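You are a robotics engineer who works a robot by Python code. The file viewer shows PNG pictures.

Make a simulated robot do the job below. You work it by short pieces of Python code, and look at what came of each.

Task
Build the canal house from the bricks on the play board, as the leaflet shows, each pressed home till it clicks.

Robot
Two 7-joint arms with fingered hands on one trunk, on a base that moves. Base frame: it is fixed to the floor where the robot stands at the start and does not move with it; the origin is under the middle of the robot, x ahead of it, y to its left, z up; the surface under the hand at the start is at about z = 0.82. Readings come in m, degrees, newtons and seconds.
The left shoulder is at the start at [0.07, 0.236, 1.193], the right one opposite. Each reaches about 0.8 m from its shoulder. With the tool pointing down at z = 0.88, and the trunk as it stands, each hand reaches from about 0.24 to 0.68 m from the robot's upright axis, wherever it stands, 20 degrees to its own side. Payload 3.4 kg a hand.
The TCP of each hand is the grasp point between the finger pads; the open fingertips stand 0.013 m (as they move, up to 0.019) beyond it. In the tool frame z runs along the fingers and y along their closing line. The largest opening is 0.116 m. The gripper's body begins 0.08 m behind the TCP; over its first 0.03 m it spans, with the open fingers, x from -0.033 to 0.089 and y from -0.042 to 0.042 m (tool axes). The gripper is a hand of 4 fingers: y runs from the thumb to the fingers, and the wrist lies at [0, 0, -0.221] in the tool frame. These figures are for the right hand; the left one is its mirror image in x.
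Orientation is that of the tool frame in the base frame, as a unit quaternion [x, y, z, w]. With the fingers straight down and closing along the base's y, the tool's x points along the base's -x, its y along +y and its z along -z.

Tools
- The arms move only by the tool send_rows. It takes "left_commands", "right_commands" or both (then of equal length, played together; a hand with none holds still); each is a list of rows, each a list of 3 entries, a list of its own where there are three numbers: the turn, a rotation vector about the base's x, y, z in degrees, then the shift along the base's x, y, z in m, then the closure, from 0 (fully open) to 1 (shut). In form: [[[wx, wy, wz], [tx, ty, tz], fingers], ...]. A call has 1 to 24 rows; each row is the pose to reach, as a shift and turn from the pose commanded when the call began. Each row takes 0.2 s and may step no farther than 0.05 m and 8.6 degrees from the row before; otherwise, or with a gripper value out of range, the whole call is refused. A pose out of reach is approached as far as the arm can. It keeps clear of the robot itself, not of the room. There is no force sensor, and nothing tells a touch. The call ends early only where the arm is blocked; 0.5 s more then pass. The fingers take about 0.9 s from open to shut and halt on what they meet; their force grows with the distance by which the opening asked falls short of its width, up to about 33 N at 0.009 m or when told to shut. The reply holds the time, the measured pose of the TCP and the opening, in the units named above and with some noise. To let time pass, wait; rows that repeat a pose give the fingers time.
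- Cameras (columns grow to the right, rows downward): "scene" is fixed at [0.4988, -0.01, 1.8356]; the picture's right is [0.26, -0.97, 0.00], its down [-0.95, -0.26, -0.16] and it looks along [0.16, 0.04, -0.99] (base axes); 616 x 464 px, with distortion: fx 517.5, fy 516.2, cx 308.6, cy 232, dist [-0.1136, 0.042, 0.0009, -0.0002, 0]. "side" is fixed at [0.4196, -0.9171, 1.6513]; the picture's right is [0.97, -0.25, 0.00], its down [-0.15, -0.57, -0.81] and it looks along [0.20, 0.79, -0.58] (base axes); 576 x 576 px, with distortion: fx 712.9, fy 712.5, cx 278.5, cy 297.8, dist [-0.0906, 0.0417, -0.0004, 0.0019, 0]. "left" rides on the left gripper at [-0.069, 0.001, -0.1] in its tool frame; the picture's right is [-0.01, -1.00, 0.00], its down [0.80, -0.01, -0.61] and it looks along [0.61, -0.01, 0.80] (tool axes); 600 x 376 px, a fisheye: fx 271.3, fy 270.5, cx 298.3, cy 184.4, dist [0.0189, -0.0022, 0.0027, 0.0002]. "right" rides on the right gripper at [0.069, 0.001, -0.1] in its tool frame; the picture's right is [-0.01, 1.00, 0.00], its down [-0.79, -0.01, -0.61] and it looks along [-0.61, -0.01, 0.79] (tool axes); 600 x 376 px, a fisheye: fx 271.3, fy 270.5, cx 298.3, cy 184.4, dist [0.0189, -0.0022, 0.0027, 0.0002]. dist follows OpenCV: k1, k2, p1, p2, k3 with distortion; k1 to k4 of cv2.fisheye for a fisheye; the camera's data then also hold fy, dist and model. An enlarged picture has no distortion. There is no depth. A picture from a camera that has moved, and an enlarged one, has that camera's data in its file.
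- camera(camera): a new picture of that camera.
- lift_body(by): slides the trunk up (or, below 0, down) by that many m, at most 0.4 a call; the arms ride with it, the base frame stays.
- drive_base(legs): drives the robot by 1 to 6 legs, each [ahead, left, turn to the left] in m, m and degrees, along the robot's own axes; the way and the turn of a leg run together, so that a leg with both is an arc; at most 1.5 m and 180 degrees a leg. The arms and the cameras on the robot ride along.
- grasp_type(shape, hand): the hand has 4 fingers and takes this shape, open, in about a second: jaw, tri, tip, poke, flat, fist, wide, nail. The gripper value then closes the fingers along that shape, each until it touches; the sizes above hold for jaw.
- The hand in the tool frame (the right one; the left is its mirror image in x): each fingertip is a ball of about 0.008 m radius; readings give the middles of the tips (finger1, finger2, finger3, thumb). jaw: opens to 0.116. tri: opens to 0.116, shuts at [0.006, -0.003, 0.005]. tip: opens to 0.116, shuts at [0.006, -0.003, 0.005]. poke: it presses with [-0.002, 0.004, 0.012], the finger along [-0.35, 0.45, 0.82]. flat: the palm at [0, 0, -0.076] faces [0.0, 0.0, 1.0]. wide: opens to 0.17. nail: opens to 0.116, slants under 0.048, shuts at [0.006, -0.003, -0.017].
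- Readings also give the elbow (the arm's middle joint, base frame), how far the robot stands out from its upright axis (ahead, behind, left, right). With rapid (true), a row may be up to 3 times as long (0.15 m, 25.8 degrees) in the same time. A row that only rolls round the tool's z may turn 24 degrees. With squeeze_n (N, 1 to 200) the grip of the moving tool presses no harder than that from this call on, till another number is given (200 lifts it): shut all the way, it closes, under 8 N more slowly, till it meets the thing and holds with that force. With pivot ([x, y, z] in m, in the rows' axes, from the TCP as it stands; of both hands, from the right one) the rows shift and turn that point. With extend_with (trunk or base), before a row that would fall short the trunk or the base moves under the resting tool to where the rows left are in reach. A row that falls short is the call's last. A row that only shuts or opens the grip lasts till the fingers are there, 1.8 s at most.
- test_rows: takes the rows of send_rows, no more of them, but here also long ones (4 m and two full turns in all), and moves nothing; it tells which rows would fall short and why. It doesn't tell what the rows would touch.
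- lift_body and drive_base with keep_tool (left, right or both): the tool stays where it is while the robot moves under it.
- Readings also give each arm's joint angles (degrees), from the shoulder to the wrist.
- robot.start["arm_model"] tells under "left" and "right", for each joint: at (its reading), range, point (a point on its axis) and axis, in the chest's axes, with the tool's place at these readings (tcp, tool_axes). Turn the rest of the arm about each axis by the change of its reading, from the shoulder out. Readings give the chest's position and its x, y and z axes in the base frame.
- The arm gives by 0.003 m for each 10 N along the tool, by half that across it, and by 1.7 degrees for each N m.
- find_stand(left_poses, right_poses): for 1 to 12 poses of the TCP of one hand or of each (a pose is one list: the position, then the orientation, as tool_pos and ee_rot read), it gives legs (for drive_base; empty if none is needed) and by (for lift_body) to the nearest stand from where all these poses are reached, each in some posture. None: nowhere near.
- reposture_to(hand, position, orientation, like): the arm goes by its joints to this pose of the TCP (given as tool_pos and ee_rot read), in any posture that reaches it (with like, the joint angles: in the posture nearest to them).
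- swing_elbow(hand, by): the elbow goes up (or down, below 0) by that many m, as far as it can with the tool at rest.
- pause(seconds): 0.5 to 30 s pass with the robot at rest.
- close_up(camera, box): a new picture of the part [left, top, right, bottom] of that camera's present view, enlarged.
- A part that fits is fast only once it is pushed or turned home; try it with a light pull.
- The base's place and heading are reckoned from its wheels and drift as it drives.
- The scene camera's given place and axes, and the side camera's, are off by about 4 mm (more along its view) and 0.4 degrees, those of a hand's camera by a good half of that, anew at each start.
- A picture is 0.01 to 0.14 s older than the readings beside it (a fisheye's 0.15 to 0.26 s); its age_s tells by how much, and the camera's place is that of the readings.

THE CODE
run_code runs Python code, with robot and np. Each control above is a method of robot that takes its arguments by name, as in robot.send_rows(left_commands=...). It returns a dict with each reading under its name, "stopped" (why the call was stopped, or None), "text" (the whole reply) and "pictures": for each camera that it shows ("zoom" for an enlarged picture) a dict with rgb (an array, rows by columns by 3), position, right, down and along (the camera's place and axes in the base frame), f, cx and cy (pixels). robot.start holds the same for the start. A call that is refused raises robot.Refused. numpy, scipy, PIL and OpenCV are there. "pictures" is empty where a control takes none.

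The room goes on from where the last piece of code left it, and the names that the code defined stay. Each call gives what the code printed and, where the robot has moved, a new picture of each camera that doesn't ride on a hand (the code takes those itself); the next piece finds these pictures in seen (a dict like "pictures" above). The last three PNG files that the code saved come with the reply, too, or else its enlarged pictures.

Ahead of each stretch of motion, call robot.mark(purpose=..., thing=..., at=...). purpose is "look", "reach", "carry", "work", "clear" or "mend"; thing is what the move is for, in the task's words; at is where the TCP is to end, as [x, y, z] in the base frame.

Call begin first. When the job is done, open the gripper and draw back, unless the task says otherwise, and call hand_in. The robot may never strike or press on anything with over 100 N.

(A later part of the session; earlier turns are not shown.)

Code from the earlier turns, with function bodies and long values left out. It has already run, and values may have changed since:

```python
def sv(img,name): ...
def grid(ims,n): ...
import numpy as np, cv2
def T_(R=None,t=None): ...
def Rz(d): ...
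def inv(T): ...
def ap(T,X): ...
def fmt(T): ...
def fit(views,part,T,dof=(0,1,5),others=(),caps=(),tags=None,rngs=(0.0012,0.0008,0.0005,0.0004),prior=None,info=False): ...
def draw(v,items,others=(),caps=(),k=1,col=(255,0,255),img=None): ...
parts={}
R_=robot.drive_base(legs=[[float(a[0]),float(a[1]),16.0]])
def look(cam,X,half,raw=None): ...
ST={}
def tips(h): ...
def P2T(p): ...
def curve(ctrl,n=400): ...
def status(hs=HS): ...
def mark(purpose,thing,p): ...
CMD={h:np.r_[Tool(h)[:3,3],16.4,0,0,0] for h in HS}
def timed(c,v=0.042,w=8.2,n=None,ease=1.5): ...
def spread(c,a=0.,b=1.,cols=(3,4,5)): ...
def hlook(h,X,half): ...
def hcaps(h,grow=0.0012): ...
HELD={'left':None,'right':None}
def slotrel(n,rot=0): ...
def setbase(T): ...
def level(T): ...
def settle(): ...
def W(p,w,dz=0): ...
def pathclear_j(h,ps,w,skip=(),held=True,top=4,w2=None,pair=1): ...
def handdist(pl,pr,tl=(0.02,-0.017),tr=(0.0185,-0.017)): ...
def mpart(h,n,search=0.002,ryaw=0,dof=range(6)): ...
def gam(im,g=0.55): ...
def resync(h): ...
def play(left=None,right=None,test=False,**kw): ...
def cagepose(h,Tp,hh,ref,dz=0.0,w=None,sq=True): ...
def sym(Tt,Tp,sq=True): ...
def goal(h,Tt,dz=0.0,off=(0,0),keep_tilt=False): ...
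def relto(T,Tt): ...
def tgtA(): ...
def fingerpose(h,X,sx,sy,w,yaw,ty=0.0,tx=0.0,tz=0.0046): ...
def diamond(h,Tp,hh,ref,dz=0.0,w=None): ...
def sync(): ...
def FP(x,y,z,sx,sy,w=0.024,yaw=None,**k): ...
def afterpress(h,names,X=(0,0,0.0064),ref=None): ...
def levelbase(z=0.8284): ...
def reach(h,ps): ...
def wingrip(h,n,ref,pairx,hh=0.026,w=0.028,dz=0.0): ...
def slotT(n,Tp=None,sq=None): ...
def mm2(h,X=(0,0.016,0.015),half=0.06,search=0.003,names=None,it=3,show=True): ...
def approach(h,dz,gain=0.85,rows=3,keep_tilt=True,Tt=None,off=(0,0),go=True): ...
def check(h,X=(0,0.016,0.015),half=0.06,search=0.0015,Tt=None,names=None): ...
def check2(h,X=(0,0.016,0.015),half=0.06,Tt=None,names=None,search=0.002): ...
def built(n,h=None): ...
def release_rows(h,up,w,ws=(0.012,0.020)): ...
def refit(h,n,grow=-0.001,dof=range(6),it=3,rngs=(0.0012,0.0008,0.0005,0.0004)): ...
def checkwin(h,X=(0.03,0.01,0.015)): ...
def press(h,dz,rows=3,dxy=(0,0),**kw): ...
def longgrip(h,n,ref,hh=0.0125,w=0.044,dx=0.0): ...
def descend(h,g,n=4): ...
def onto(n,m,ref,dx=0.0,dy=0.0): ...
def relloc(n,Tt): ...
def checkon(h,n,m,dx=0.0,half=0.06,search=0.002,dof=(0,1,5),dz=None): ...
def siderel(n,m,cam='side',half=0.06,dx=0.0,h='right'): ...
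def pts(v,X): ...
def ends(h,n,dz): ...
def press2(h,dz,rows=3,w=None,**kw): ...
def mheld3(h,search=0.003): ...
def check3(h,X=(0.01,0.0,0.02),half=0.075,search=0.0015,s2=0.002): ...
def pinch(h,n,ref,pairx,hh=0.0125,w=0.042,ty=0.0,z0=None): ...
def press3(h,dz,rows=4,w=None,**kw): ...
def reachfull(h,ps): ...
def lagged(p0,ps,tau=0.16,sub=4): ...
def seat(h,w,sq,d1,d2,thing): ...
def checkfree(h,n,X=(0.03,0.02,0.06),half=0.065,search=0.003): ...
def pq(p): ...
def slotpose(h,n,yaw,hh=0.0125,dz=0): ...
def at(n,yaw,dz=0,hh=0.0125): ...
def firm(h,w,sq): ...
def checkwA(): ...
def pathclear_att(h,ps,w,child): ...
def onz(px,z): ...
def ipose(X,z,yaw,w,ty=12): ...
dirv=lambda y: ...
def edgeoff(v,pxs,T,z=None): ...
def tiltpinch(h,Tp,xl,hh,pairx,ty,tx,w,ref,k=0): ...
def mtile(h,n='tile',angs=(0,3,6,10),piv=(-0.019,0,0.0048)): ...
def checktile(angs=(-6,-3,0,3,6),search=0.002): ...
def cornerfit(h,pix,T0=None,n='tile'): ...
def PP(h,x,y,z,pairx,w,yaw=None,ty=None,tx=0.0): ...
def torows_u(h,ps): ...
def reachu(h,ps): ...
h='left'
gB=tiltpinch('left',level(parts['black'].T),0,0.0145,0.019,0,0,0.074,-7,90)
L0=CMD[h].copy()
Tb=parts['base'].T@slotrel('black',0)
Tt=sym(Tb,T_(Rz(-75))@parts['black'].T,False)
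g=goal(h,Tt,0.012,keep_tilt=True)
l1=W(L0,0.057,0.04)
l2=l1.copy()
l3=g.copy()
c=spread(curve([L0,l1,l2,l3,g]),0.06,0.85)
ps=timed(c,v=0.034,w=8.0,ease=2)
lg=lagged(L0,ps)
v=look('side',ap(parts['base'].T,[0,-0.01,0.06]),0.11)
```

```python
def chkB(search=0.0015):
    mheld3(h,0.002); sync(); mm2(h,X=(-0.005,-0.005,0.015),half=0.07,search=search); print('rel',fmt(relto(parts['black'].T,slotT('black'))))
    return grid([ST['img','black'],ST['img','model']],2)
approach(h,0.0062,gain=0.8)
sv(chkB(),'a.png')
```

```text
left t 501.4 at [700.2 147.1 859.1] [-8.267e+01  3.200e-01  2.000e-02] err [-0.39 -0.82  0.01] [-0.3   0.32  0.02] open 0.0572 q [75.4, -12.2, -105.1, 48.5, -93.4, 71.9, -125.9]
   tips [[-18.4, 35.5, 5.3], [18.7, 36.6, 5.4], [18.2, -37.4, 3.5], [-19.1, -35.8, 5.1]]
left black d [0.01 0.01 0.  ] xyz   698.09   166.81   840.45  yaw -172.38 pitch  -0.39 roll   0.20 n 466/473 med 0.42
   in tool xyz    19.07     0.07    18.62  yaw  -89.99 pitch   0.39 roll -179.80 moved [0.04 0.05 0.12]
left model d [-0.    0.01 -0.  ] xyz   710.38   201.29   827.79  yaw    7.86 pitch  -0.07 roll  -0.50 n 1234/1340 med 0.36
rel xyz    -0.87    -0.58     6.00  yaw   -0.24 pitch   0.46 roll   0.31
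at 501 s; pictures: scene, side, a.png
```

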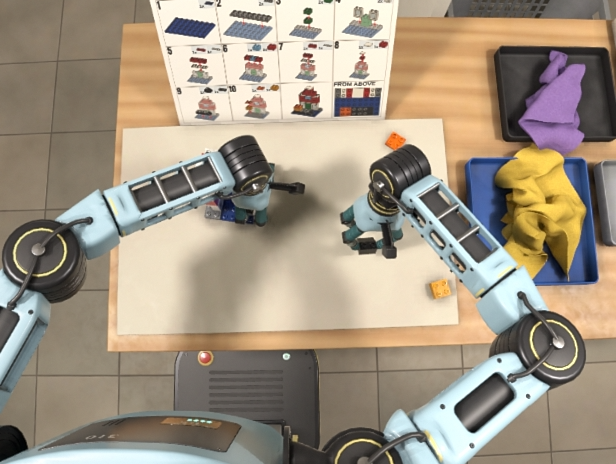

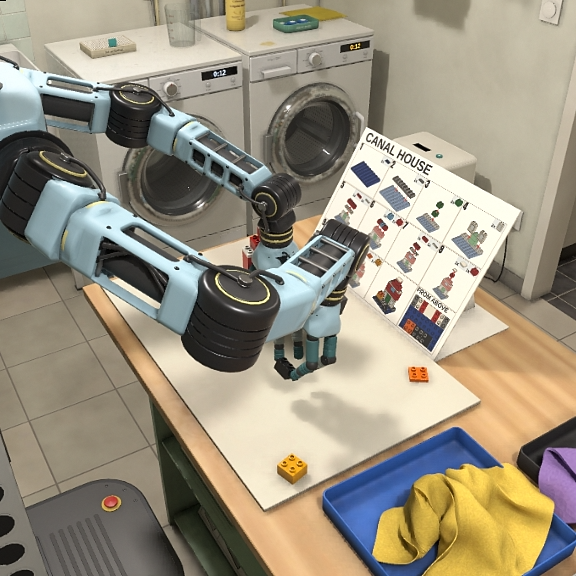

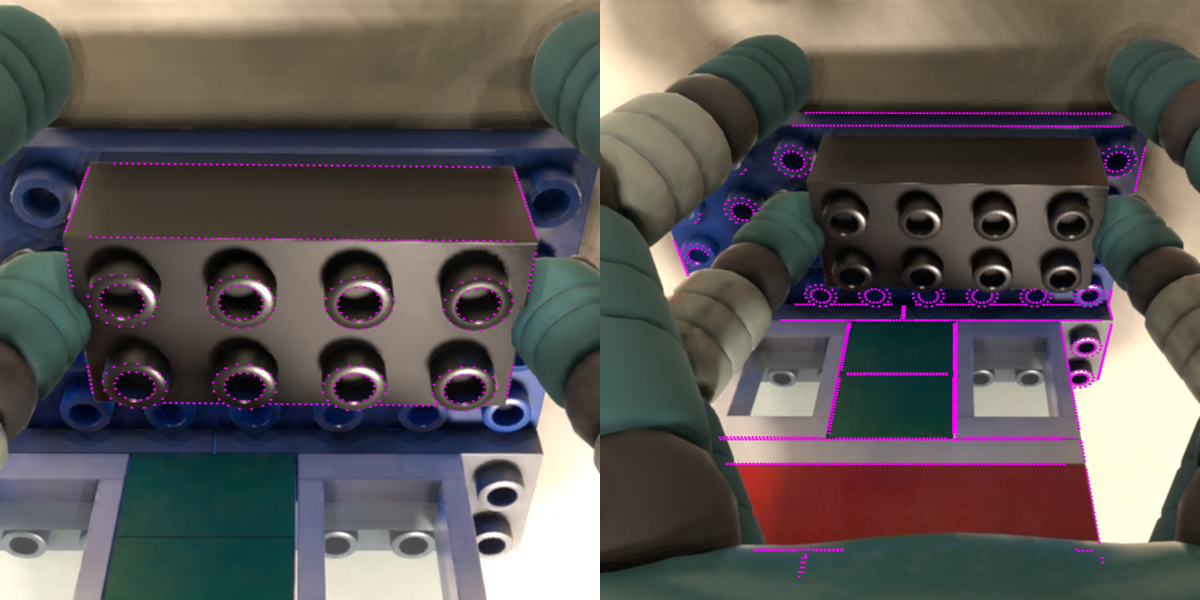

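```python
approach(h,0.0018,gain=0.75)
sv(chkB(),'a.png')
```

```text
left t 503.2 at [700.3 147.7 856.2] [-82.27   0.61  -0.11] err [-0.92 -0.71  1.37] [-0.14  0.61 -0.11] open 0.0572 q [74.9, -12.8, -105.2, 46.9, -93.3, 71.8, -126.4]
   tips [[-18.4, 35.5, 5.3], [19.3, 37.1, 4.5], [18.4, -37.2, 5.2], [-19.1, -35.8, 5.1]]
left black d [ 0.    0.01 -0.01] xyz   698.60   167.27   837.00  yaw -172.32 pitch   0.13 roll   0.33 n 471/476 med 0.48
   in tool xyz    19.05    -0.00    17.87  yaw  -89.81 pitch  -0.13 roll -179.67 moved [-0.01 -0.02 -0.04]
left model d [-0.    0.01 -0.  ] xyz   710.33   200.92   826.69  yaw    7.61 pitch  -0.17 roll  -0.68 n 1304/1357 med 0.35
rel xyz    -0.06     0.08     3.58  yaw    0.07 pitch   0.04 roll   0.35
at 503 s; pictures: scene, side, a.png
```

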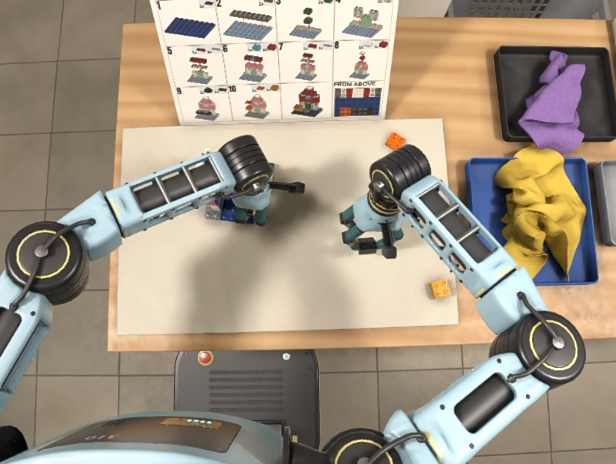

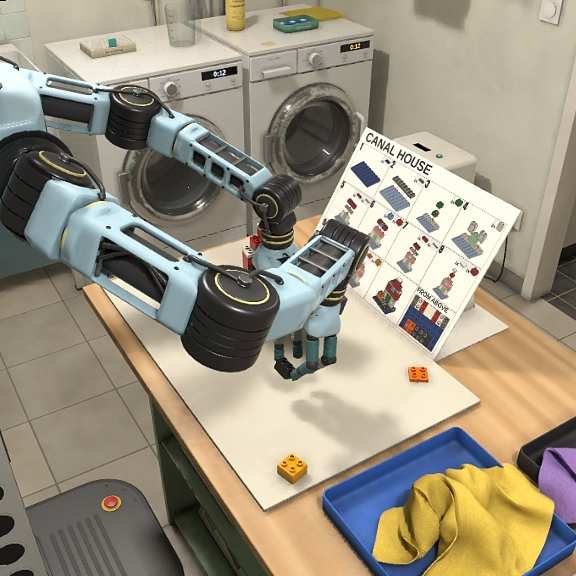

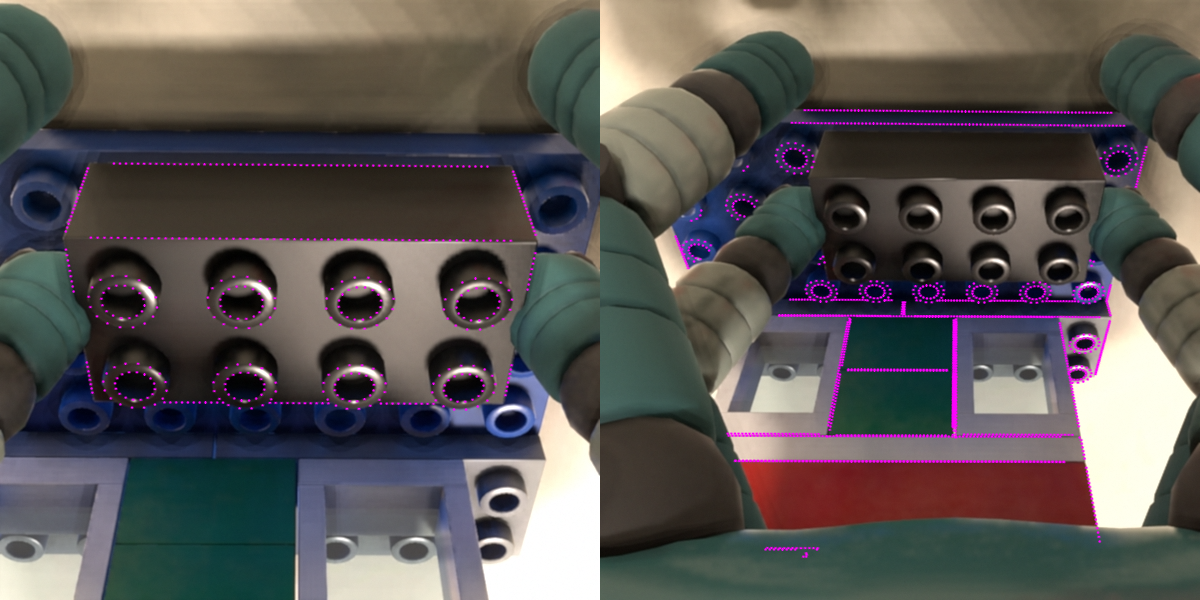

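```python
mark('work','black 2x4 brick',W(CMD[h],0.05,-0.015))
print(firm(h,0.050,32))
sv(chkB(),'a.png')
```

```text
left t 504.9 at [700.2 147.6 856.2] [-8.221e+01  6.100e-01 -3.000e-02] err [-1.05 -0.79  1.37] [-0.08  0.61 -0.03] open 0.0527 q [74.9, -12.8, -105.2, 47.0, -93.4, 71.8, -126.2]
   tips [[-18.8, 32.7, 4.0], [19.2, 37.0, 5.8], [19.0, -38.0, 5.2], [-19.3, -33.5, 4.0]]
[0.0327 0.037  0.038  0.0335]
left black d [ 0.02 -0.01  0.09] xyz   698.62   167.28   837.01  yaw -172.44 pitch   0.15 roll   0.31 n 468/476 med 0.50
   in tool xyz    19.06     0.02    17.86  yaw  -89.69 pitch  -0.15 roll -179.69 moved [ 0.    0.04 -0.07]
left model d [0. 0. 0.] xyz   710.37   200.91   826.61  yaw    7.58 pitch  -0.10 roll  -0.67 n 1291/1326 med 0.36
rel xyz    -0.06     0.09     3.65  yaw   -0.03 pitch  -0.05 roll   0.36
at 505 s; pictures: scene, side, a.png
```

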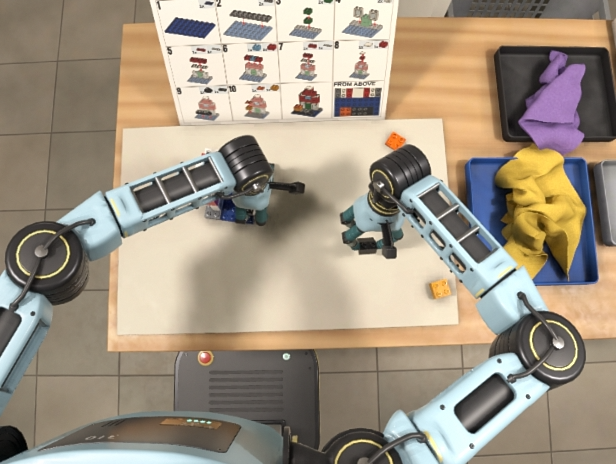

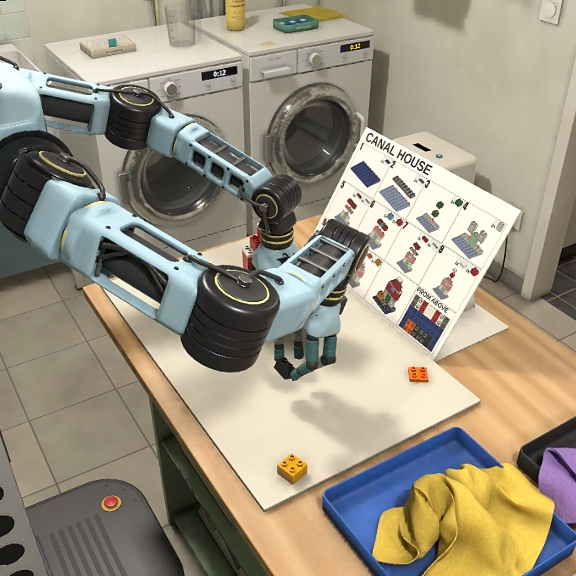

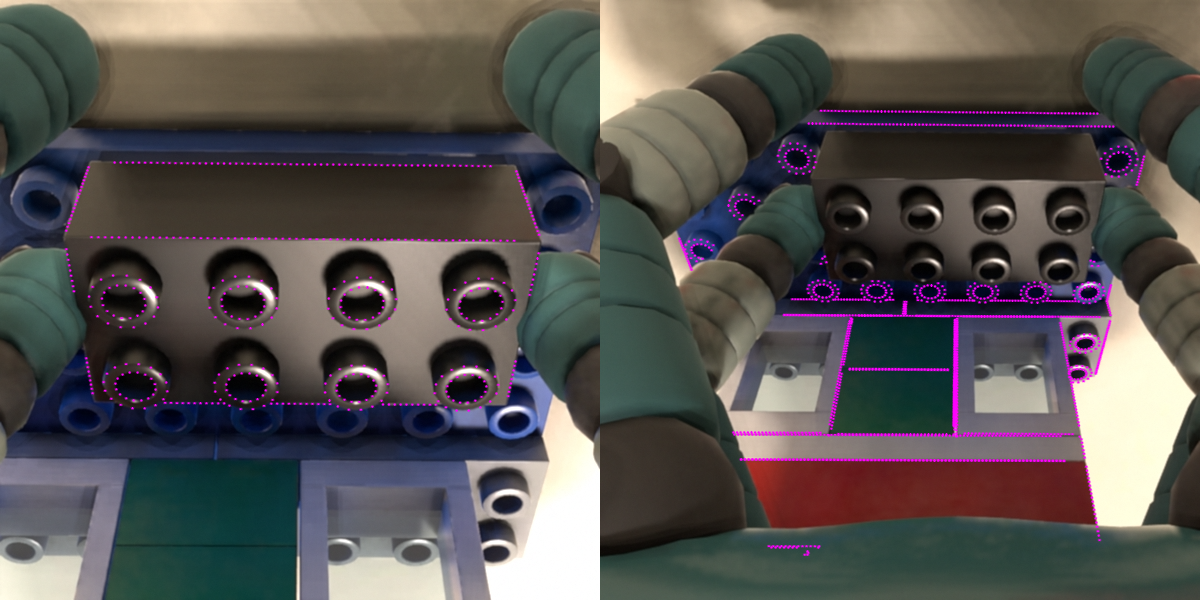

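```python
print(firm(h,0.032,32))
sv(chkB(),'a.png')
```

```text
left t 507.3 at [699.7 147.5 856.1] [-82.07   0.48  -0.21] err [-1.5  -0.9   1.21] [ 0.06  0.48 -0.21] open 0.0355 q [74.8, -12.8, -105.2, 47.0, -93.4, 71.7, -126.2]
   tips [[-18.8, 6.6, -1.4], [19.2, 37.0, 5.8], [19.3, -37.1, 5.4], [-19.5, -13.7, 0.8]]
[0.0066 0.037  0.0371 0.0137]
left black d [ 0.   -0.13  0.08] xyz   698.57   167.06   838.06  yaw -172.49 pitch   0.08 roll   0.64 n 404/416 med 0.52
   in tool xyz    18.85    -0.06    16.81  yaw  -89.64 pitch  -0.08 roll -179.36 moved [-0.09 -0.05 -0.05]
left model d [ 0.01 -0.01  0.01] xyz   710.33   201.02   827.63  yaw    7.59 pitch  -0.15 roll  -0.56 n 1035/1079 med 0.33
rel xyz    -0.12    -0.21     3.76  yaw   -0.08 pitch   0.08 roll  -0.08
at 507 s; pictures: scene, side, a.png
```

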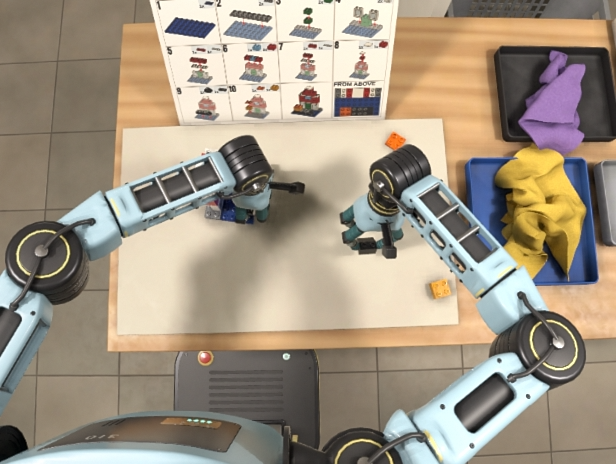

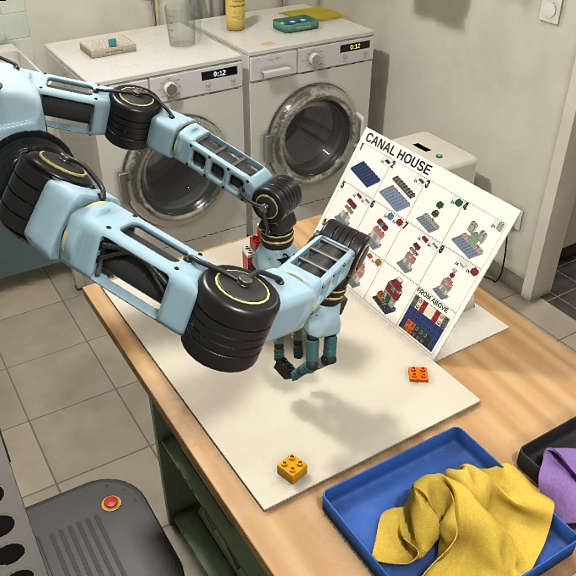

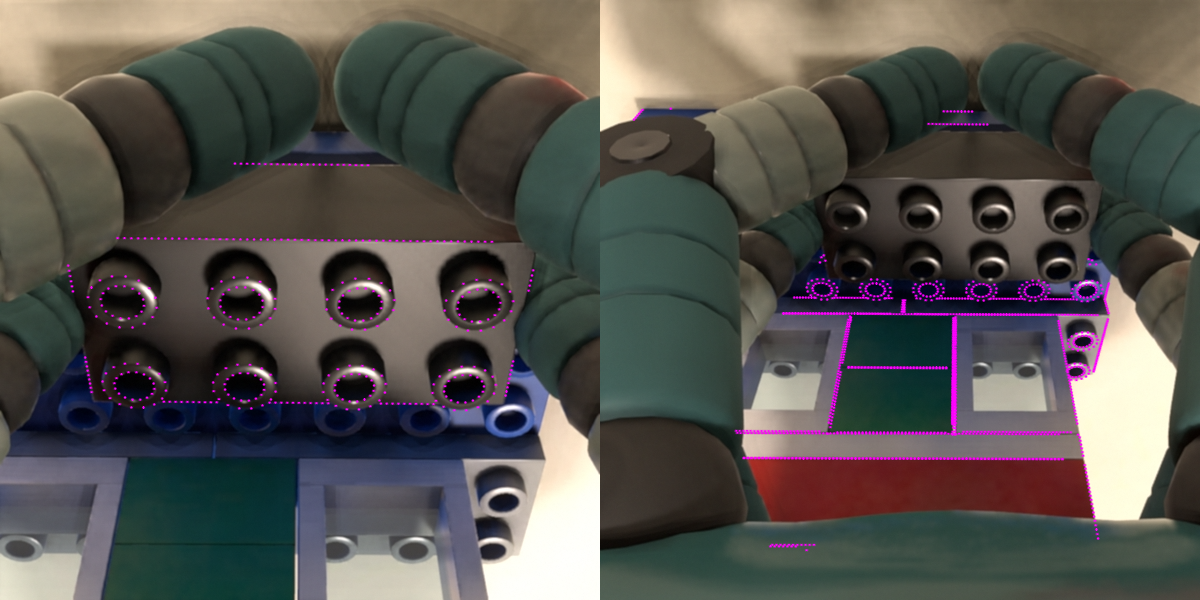

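```python
press3(h,0.015,rows=5,squeeze_n=32)
sv(chkB(0.002),'a.png'); print((ap(inv(parts['black'].T)@P2T(CMD[h]),tips(h))*1000).round(1).tolist())
```

```text
left t 509.4 at [701.4 146.6 851.9] [-82.18   0.73   0.15] err [ 0.19 -1.76 12.02] [-0.05  0.73  0.15] open 0.0364 q [73.8, -14.4, -105.6, 43.7, -93.6, 71.4, -127.6]
   tips [[-18.9, 8.9, 0.1], [19.1, 36.0, 4.0], [19.6, -36.1, 4.0], [-19.2, -14.8, 0.5]]
left black d [ 0.01 -0.04  0.02] xyz   698.44   167.65   826.55  yaw -172.67 pitch   0.07 roll  -2.73 n 411/431 med 0.55
   in tool xyz    19.45    -0.11    13.32  yaw  -89.46 pitch  -0.07 roll 177.27 moved [ 0.04 -0.02 -0.01]
left model d [ 0.03  0.02 -0.03] xyz   710.17   201.51   817.09  yaw    7.48 pitch   0.06 roll  -0.90 n 1055/1092 med 0.39
rel xyz    -0.05    -0.19     2.54  yaw   -0.16 pitch  -0.13 roll   3.63
[[-9.4, 37.6, 15.0], [-36.1, -0.4, 9.3], [36.0, -0.3, 9.4], [14.3, 38.1, 14.7]]
at 509 s; pictures: scene, side, a.png
```

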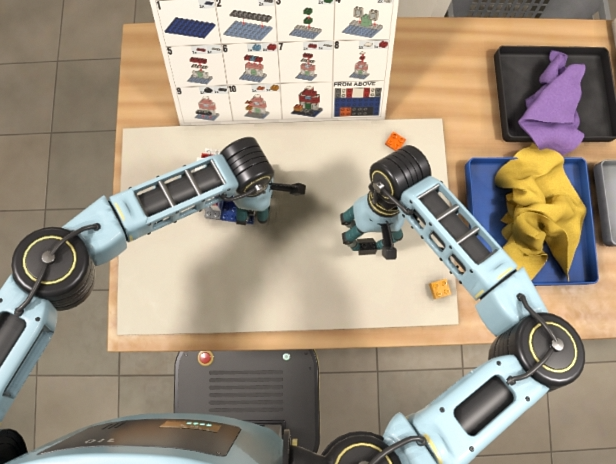

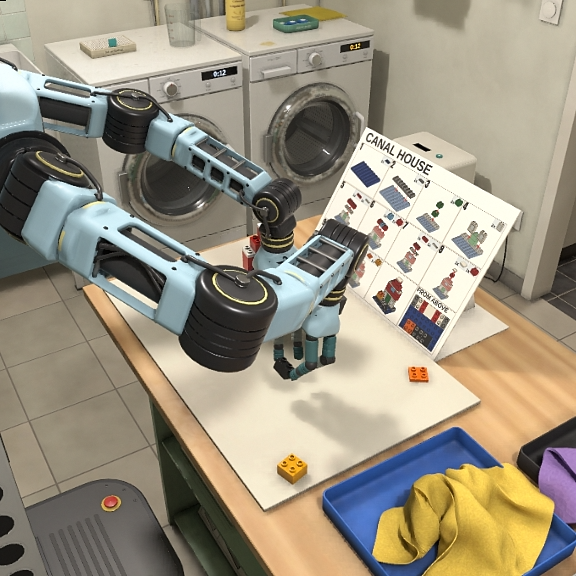

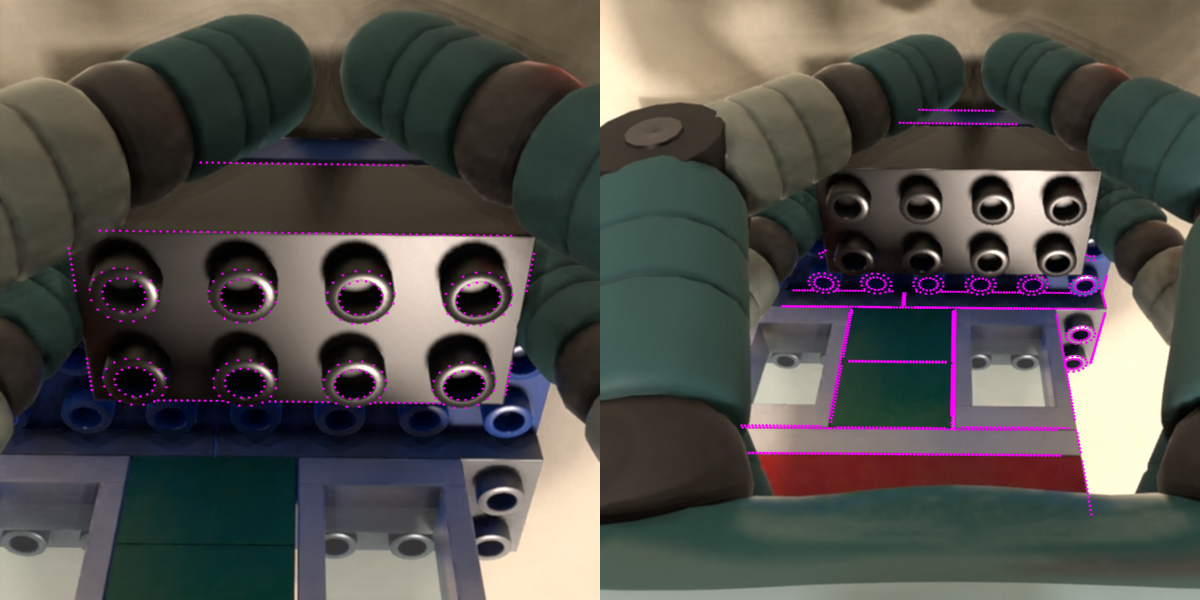

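```python
def multifit(h,n,dzs=(0.0002,0.0012,0.0024,0.0036),half=None,rngs=(0.0008,0.0005)):
    res=[]
    Tk=slotT(n); half=half or max(0.03,0.0105*parts[n].nx)
    v=hlook(h,ap(Tk,[0,0,parts[n].h*0.0032+0.002]),half); oth=[parts[m] for m in parts if m!=n]; caps=hcaps(h)
    for dz in dzs:
        T=Tk.copy(); T[2,3]+=dz
        for i in range(3): T,st,ms=fit([v],parts[n],T,dof=range(6),others=oth,caps=caps,info=True,rngs=rngs)
        print(dz,fmt(relto(T,Tk)),st); res.append((T,st))
    return v,res,oth,caps
v,res,oth,caps=multifit(h,'black')
sv(grid([draw(v,[(parts['black'],res[i][0])],oth,caps) for i in(0,3)]+[gam(v.rgb,0.5)],3),'a.png')
```

```text
0.0002 xyz    -0.04    -0.24     2.54  yaw   -0.20 pitch  -0.15 roll   3.52 {'n': 422, 'nvis': 430, 'med': 0.5423340531394525}
0.0012 xyz    -0.05    -0.23     2.54  yaw   -0.17 pitch  -0.13 roll   3.54 {'n': 422, 'nvis': 431, 'med': 0.5555402741309181}
0.0024 xyz    -0.06    -0.23     2.52  yaw   -0.17 pitch  -0.10 roll   3.46 {'n': 423, 'nvis': 430, 'med': 0.5462223510730067}
0.0036 xyz    -0.06    -1.53     2.87  yaw    0.33 pitch  -0.07 roll  -2.13 {'n': 326, 'nvis': 427, 'med': 1.1215125533101575}
at 509 s; pictures: a.png
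```

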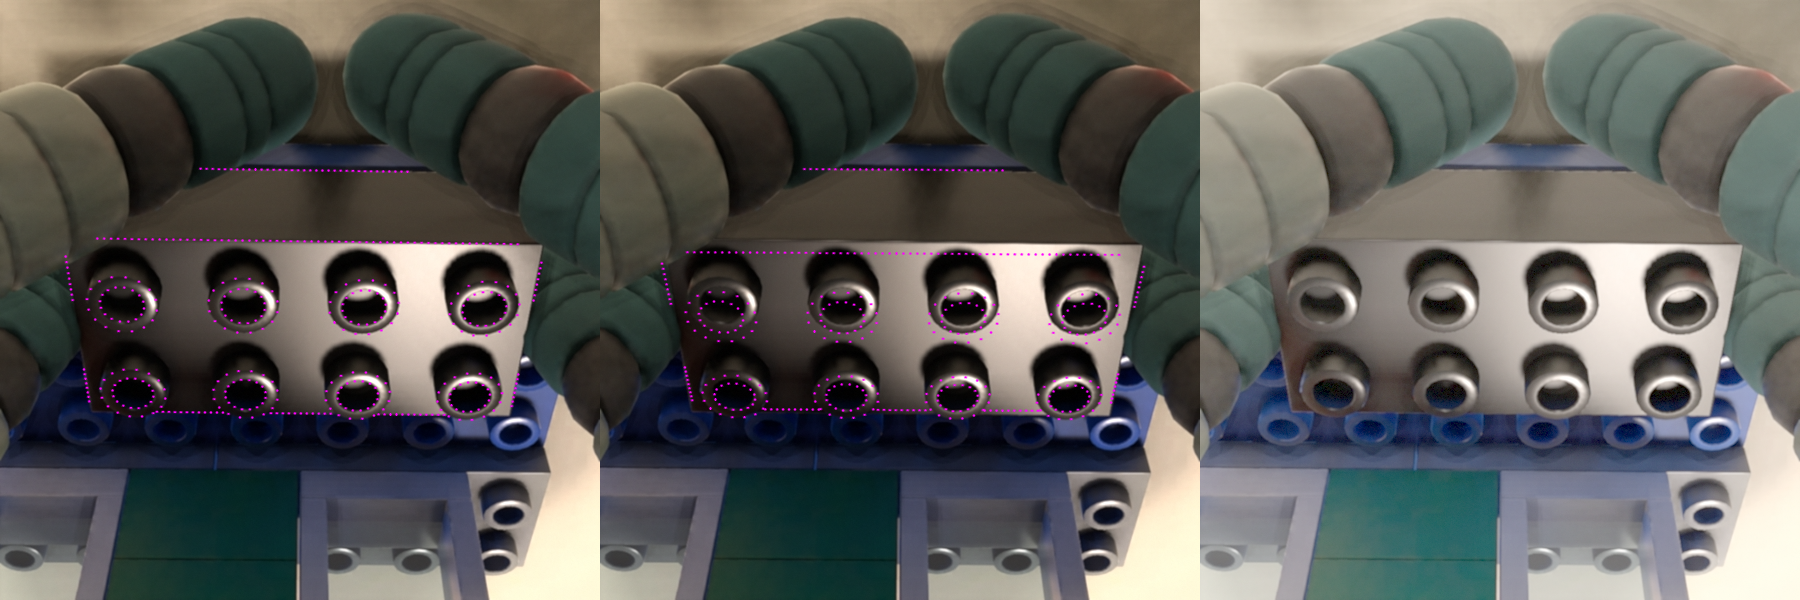

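```python
c=CMD[h].copy(); levelbase(); HELD[h]=None
Tb_=slotT('black'); Tb_[2,3]+=0.0025; parts['black'].T=Tb_
hv=PP(h,-16,-32,45,0.019,0.004); print(np.round(hv-c,4))
ps=[W(c,0.032,0.007),W(c,0.05,0.012),W(c,0.060,0.013),W(c,0.070,0.014),W(c,0.072,0.026),W(hv,0.070,0.001),W(hv,0.04,0.001),W(hv,0.012),hv]
mark('work','black 2x4 brick',PP(h,-16,-32,37.5,0.019,0.004))
play(left=ps,squeeze_n=5); settle(); status([h])
mm2(h,X=(-0.005,-0.005,0.015),half=0.07,search=0.002)
v,res,oth,caps=multifit(h,'black',dzs=(0.001,0.0025))
parts['black'].T=res[1][0]
print((ap(inv(parts['base'].T)@P2T(CMD[h]),tips(h))*1000).round(1).tolist())
sv(grid([draw(v,[(parts['black'],res[1][0])],oth,caps),ST['img','model']],2),'a.png')
```

```text
[-1.000e-04  5.000e-04  3.830e-02  0.000e+00  0.000e+00  0.000e+00
  2.414e-01]
left t 514.4 at [701.8 147.8 878.3] [-8.222e+01  1.300e-01  2.000e-02] err [ 0.7  -1.09  0.06] [-0.09  0.13  0.02] open 0.0041 q [77.6, -10.9, -103.9, 51.1, -92.6, 73.4, -124.7]
   tips [[-19.3, 9.8, 5.2], [18.9, 9.9, 5.3], [19.6, -10.4, 5.2], [-19.5, -9.7, 4.6]]
left model d [-0.01 -0.04  0.03] xyz   708.95   201.57   828.37  yaw    7.63 pitch   0.03 roll  -0.23 n 730/740 med 0.41
0.001 xyz     0.13    -0.03     2.44  yaw   -0.31 pitch  -0.79 roll   3.92 {'n': 163, 'nvis': 169, 'med': 0.43007315609827185}
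0.0025 xyz     0.05    -1.25     3.25  yaw    0.28 pitch   0.14 roll  -1.08 {'n': 135, 'nvis': 179, 'med': 1.1946518035605456}
[[-4.9, -70.6, 44.3], [-5.0, -32.4, 44.4], [-25.3, -31.8, 44.5], [-24.4, -70.9, 44.9]]
at 514 s; pictures: scene, side, a.png
```

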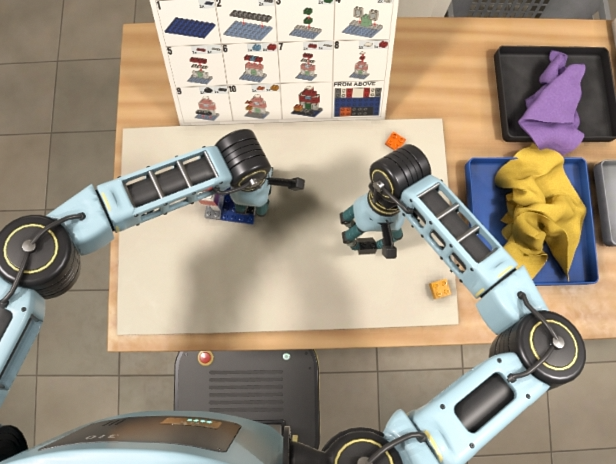

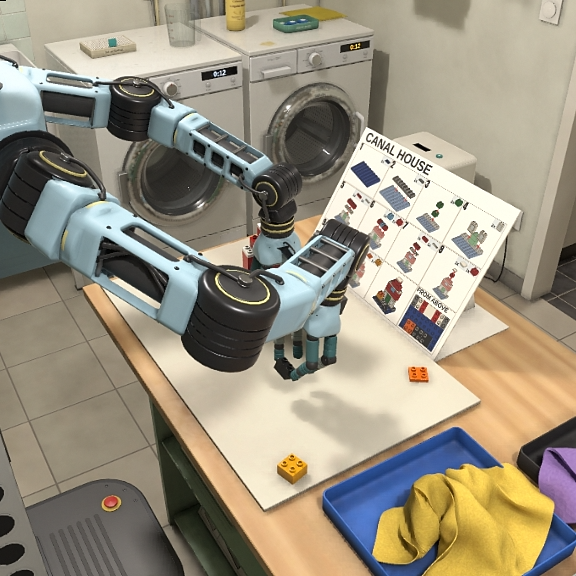

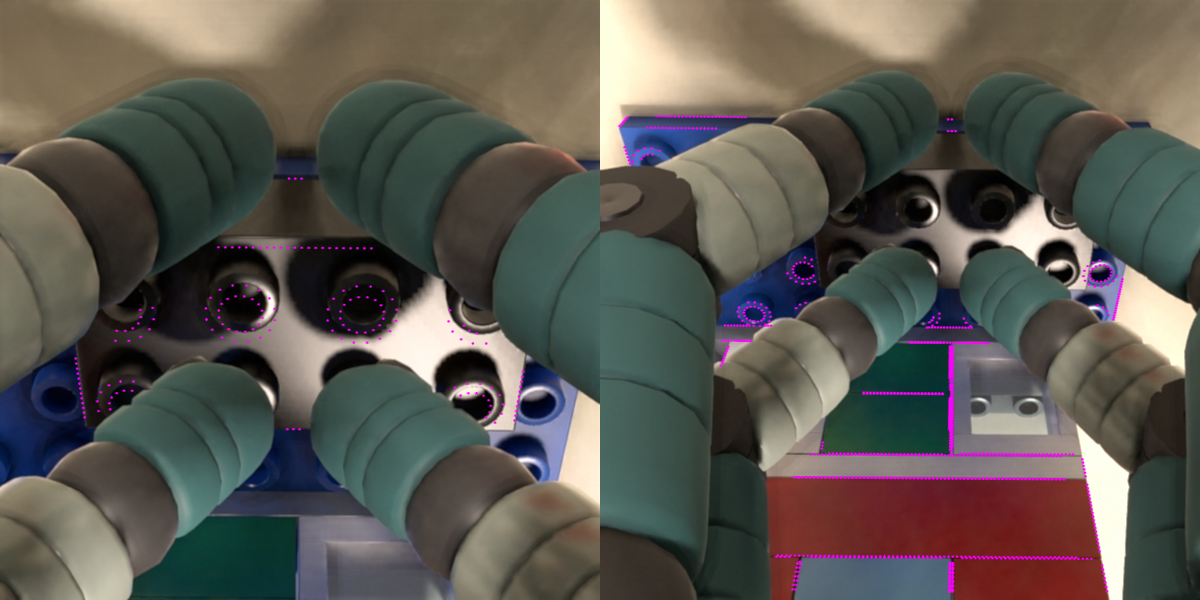

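```python
parts['black'].T=res[0][0]
p2=PP(h,-15.7,-31.8,23.5,0.019,0.004)
play(left=timed(np.array([CMD[h],p2]),n=6),squeeze_n=2); settle(); status([h])
T=parts['base'].T.copy(); T[2,3]=0.8284-(R_[h+'_tool_pos'][2]-CMD[h][2]); setbase(T)
mm2(h,X=(-0.005,-0.005,0.015),half=0.07,search=0.003)
v,res,oth,caps=multifit(h,'black',dzs=(0.0002,0.0012,0.0025))
print((ap(inv(parts['base'].T)@P2T(CMD[h]),tips(h))*1000).round(1).tolist())
sv(grid([draw(v,[(parts['black'],res[0][0])],oth,caps),ST['img','model']],2),'a.png')
```

```text
left t 516.8 at [699.2 150.1 869.8] [-82.16   1.41   0.46] err [-1.05  0.84 13.02] [-0.03  1.41  0.46] open 0.0043 q [76.5, -12.6, -104.9, 48.2, -93.4, 73.3, -125.3]
   tips [[-19.3, 9.8, 5.2], [18.5, 10.6, 4.2], [19.2, -9.0, 3.7], [-19.5, -9.7, 4.6]]
left model d [-0.01  0.01 -0.  ] xyz   709.91   200.22   813.79  yaw    7.27 pitch   0.26 roll  -1.56 n 712/740 med 0.40
0.0002 xyz     0.29    -0.79     0.66  yaw    0.14 pitch  -0.22 roll  -0.58 {'n': 184, 'nvis': 184, 'med': 0.4904799206376026}
0.0012 xyz     0.28    -0.80     0.68  yaw    0.15 pitch  -0.21 roll  -0.59 {'n': 184, 'nvis': 184, 'med': 0.4622154120717258}
0.0025 xyz    -0.40     0.55     2.69  yaw    1.70 pitch   1.02 roll   1.54 {'n': 112, 'nvis': 171, 'med': 1.0364921974349386}
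[[-6.2, -69.5, 35.9], [-5.8, -31.8, 37.9], [-25.4, -31.3, 38.4], [-25.7, -70.0, 36.4]]
at 517 s; pictures: scene, side, a.png
```

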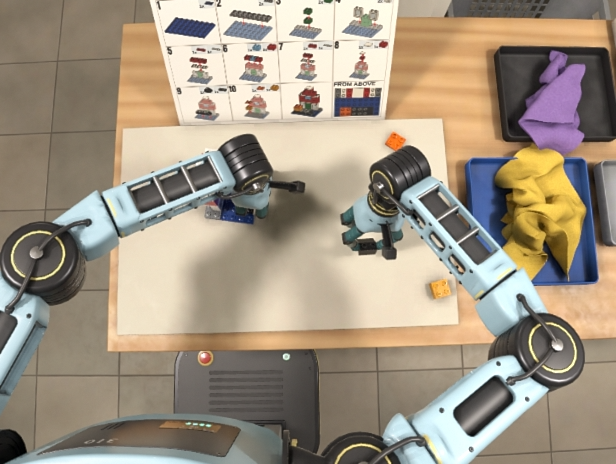

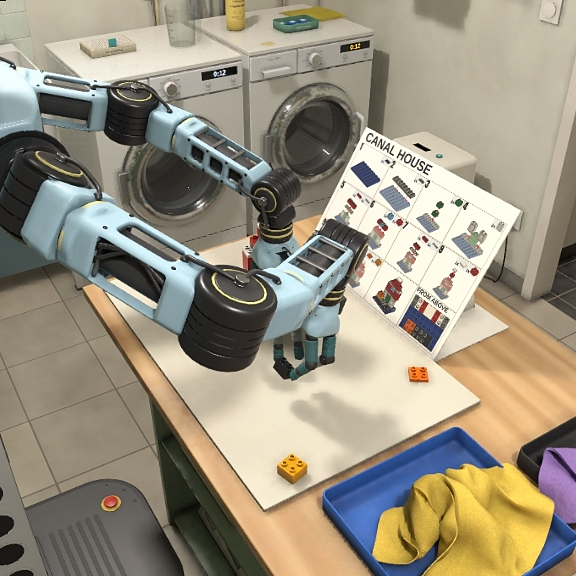

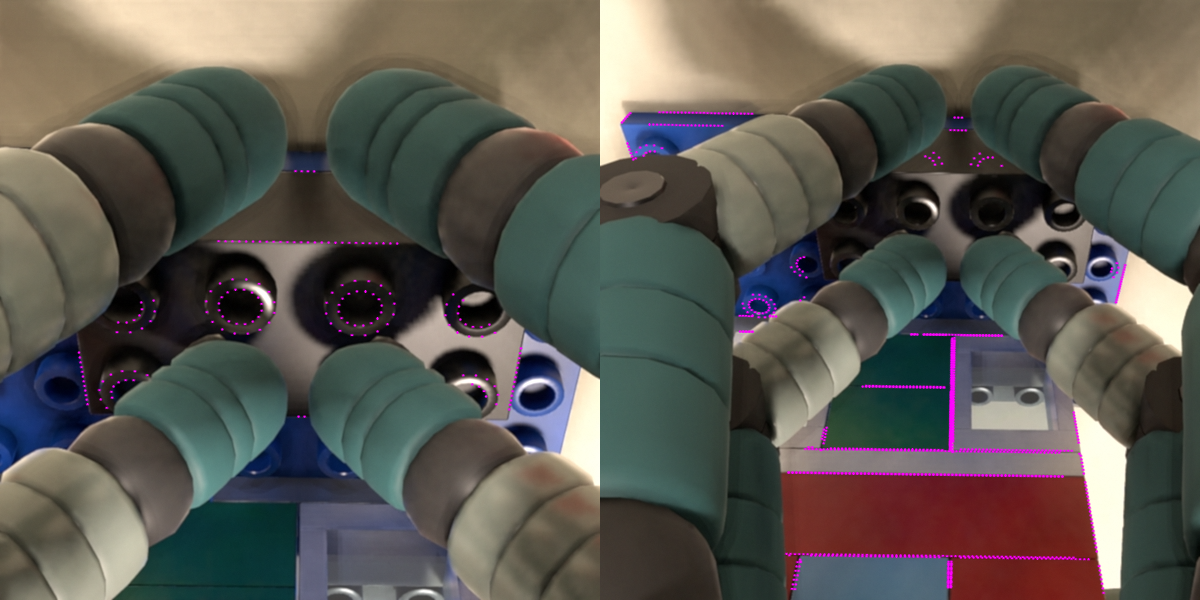

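```python
v=hlook(h,ap(parts['base'].T,[-0.016,-0.048,0.008]),0.014)
parts['black'].T=slotT('black')
im=draw(v,[(parts['black'],parts['black'].T),(parts['base'],parts['base'].T)],[],[])
sv(grid([gam(v.rgb,0.5),gam(im,0.5)],2),'a.png')
rr=robot.camera(camera='right')['pictures']['right']['rgb']
sv(rr,'b.png')
```

```text
at 517 s; pictures: a.png, b.png
```

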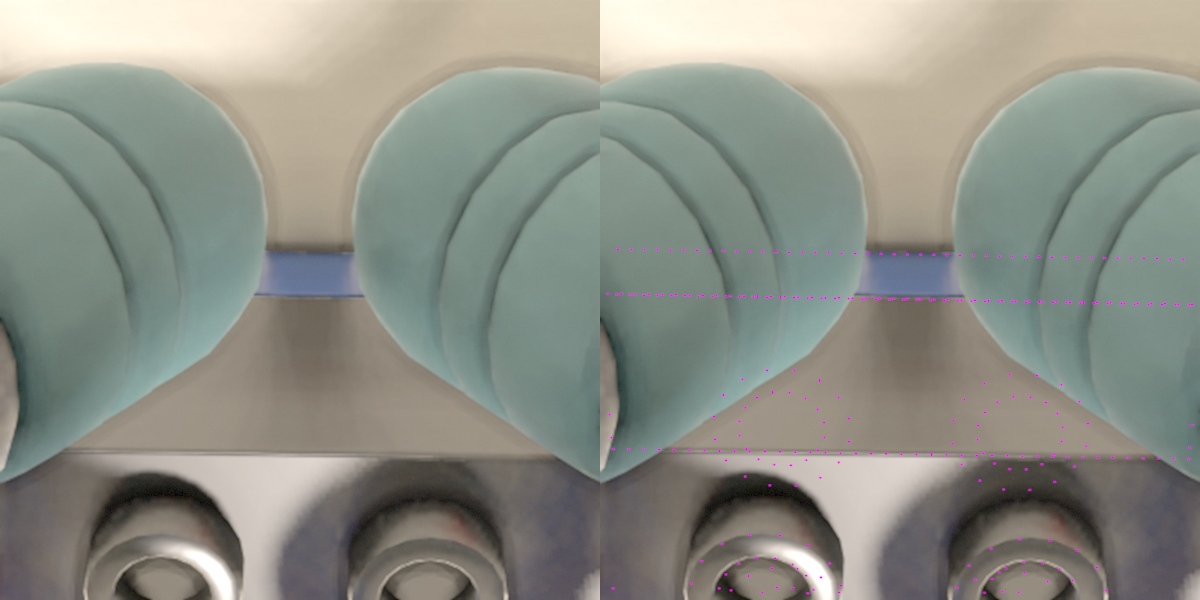

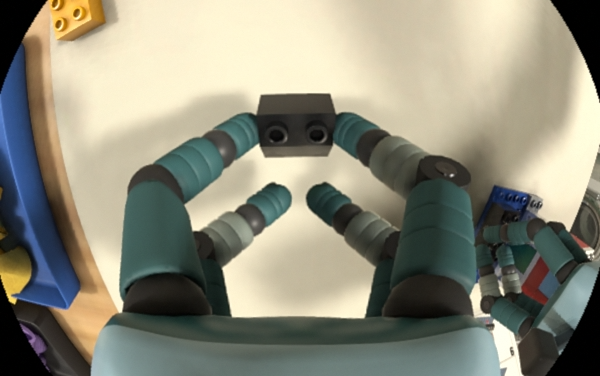

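```python
r=robot.close_up(camera='right',box=[470,175,560,245]); 
mheld3('right')
sv(grid([gam(r['pictures']['zoom']['rgb'],0.45),ST['img','slope']],2),'a.png')
```

```text
right slope d [ 0. -0.  0.] xyz   662.07   -75.13   880.28  yaw   22.77 pitch  20.47 roll   7.38 n 218/220 med 0.28
   in tool xyz    14.43    -0.84    18.86  yaw -179.75 pitch  -6.50 roll 178.64 moved [ 0. -0. -0.]
at 517 s; pictures: a.png
```

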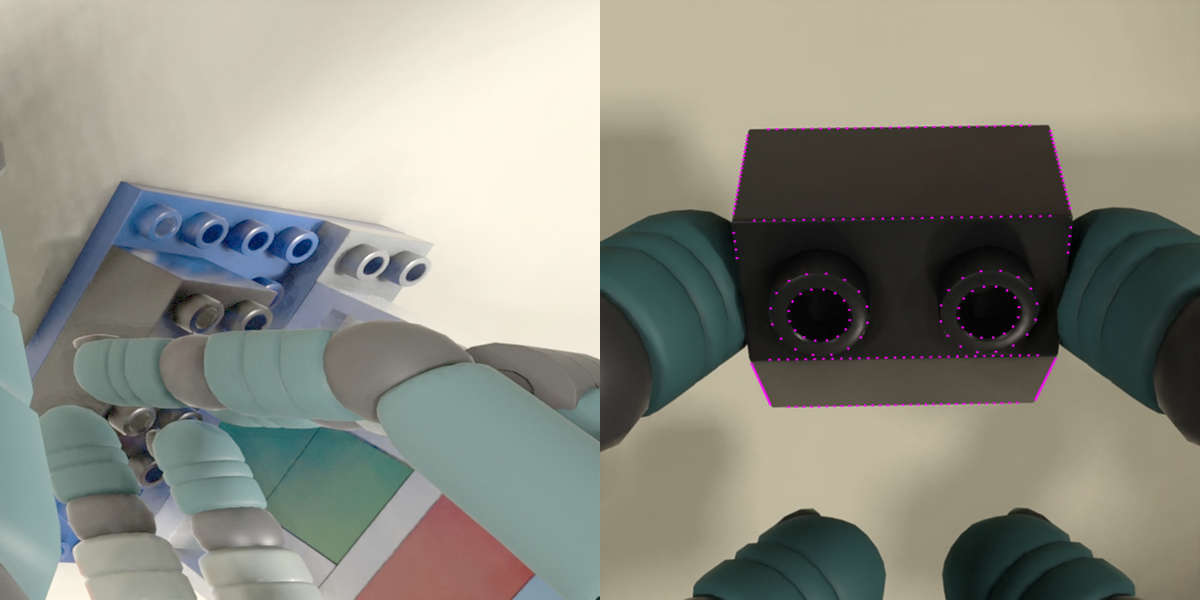

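```python
levelbase(); T=parts['base'].T.copy(); T[:3,3]=[0.7098,0.2004,0.8284]; T[:3,:3]=Rz(7.5); setbase(T)
built('black'); setbase(T)
L0=CMD['left'].copy(); R0=CMD['right'].copy()
Ts=parts['base'].T@slotrel('slope',0)
gR=goal('right',Ts,0.012,off=(0.003,-0.003),keep_tilt=(-6.5,9.0)); print(np.round(gR,4))
r1=gR.copy(); r1[:3]+=[0.02,-0.07,0.02]
cR=spread(curve([R0,(R0+r1)/2+np.r_[0.03,0,0,0,0,0,0],r1,gR]),0.0,0.75)
psR=timed(cR,v=0.032,w=8,ease=2.5)
l1=W(L0,0.004,0.05); l2=l1.copy(); l2[:3]=[0.56,0.13,0.93]; Lw=np.r_[0.50,0.36,0.98,-45,0,0,0.0]
cL=spread(curve([L0,l1,l2,Lw]),0.35,1.0,cols=(3,4,5,6))
psL=timed(cL,v=0.042,w=8,ease=2.5)
d=4; print(len(psL),len(psR))
psR=np.vstack([[R0]*d,psR]); n=max(len(psL),len(psR))
psL=np.vstack([psL]+[psL[-1:]]*(n-len(psL))); psR=np.vstack([psR]+[psR[-1:]]*(n-len(psR)))
print([round(handdist(a,b)) for a,b in zip(psL,psR)])
print('R',pathclear_j('right',lagged(R0,psR),0.028,w2=0.012,top=6))
for i in range(0,12): print(i,np.round(psL[i],3),pathclear_j('left',psL[i],(1-psL[i][6])*0.116,top=3))
print(play(left=psL,right=psR,test=True)[:300])
```

```text
[ 0.7615  0.1698  0.8671  7.5928 -6.5     9.      0.7845]
12 12
[59, 65, 76, 85, 113, 144, 175, 206, 235, 259, 261, 240, 215, 192, 178, 173]
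R {'black': 3.4, 'redA': 5.1, 'lblue': 6.7, 'base': 7.0, 'red6': 7.8, 'whiteA': 8.1}
0 [  0.7     0.149   0.865 -82.13    0.      0.      0.966] {'black': -5.3, 'tile': 10.6, 'redC': 11.4}
1 [  0.691   0.148   0.888 -82.13    0.      0.      0.966] {'black': 17.2, 'tile': 19.3, 'redC': 23.0}
2 [  0.66    0.144   0.911 -82.13    0.      0.      0.966] {'redC': 36.5, 'tile': 36.6, 'red4': 36.9}
3 [  0.62    0.139   0.92  -82.13    0.      0.      0.966] {'red4': 43.0, 'whiteA': 43.3, 'redB': 45.5}
4 [  0.586   0.158   0.93  -79.062   0.      0.      0.886] {'whiteA': 49.3, 'red4': 52.0, 'redB': 53.1}
5 [  0.563   0.189   0.939 -73.122   0.      0.      0.731] {'whiteA': 62.6, 'redB': 66.0, 'red4': 66.2}
6 [  0.546   0.223   0.948 -67.183   0.      0.      0.577] {'whiteA': 68.1, 'redB': 70.0, 'red4': 75.7}
7 [  0.531   0.259   0.957 -61.244   0.      0.      0.422] {'redB': 78.9, 'tile': 96.9, 'board': 114.6}
8 [  0.519   0.295   0.966 -55.304   0.      0.      0.268] {'board': 123.1, 'leaflet': 269.8}
9 [  0.508   0.331   0.974 -49.68    0.      0.      0.122] {'board': 131.0, 'leaflet': 273.2}
10 [ 5.0200e-01  3.5300e-01  9.7800e-01 -4.6152e+01  0.0000e+00  0.0000e+00
  3.0000e-02] {'board': 135.9, 'leaflet': 279.3}
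11 [  0.5    0.36   0.98 -45.     0.     0.     0.  ] {'board': 137.5, 'leaflet': 281.9}
every row is in reach
left fingertips at the last pose, as now bent (base frame): [[0.52, 0.354, 0.975], [0.494, 0.381, 0.976], [0.48, 0.367, 0.976], [0.506, 0.34, 0.975]]
right fingertips at the last pose, as now bent (base frame): [[0.74, 0.19, 0.863], [0.779, 0.188, 0.868], [0.783, 0.159, 0.864],
at 517 s; pictures: scene, side
```

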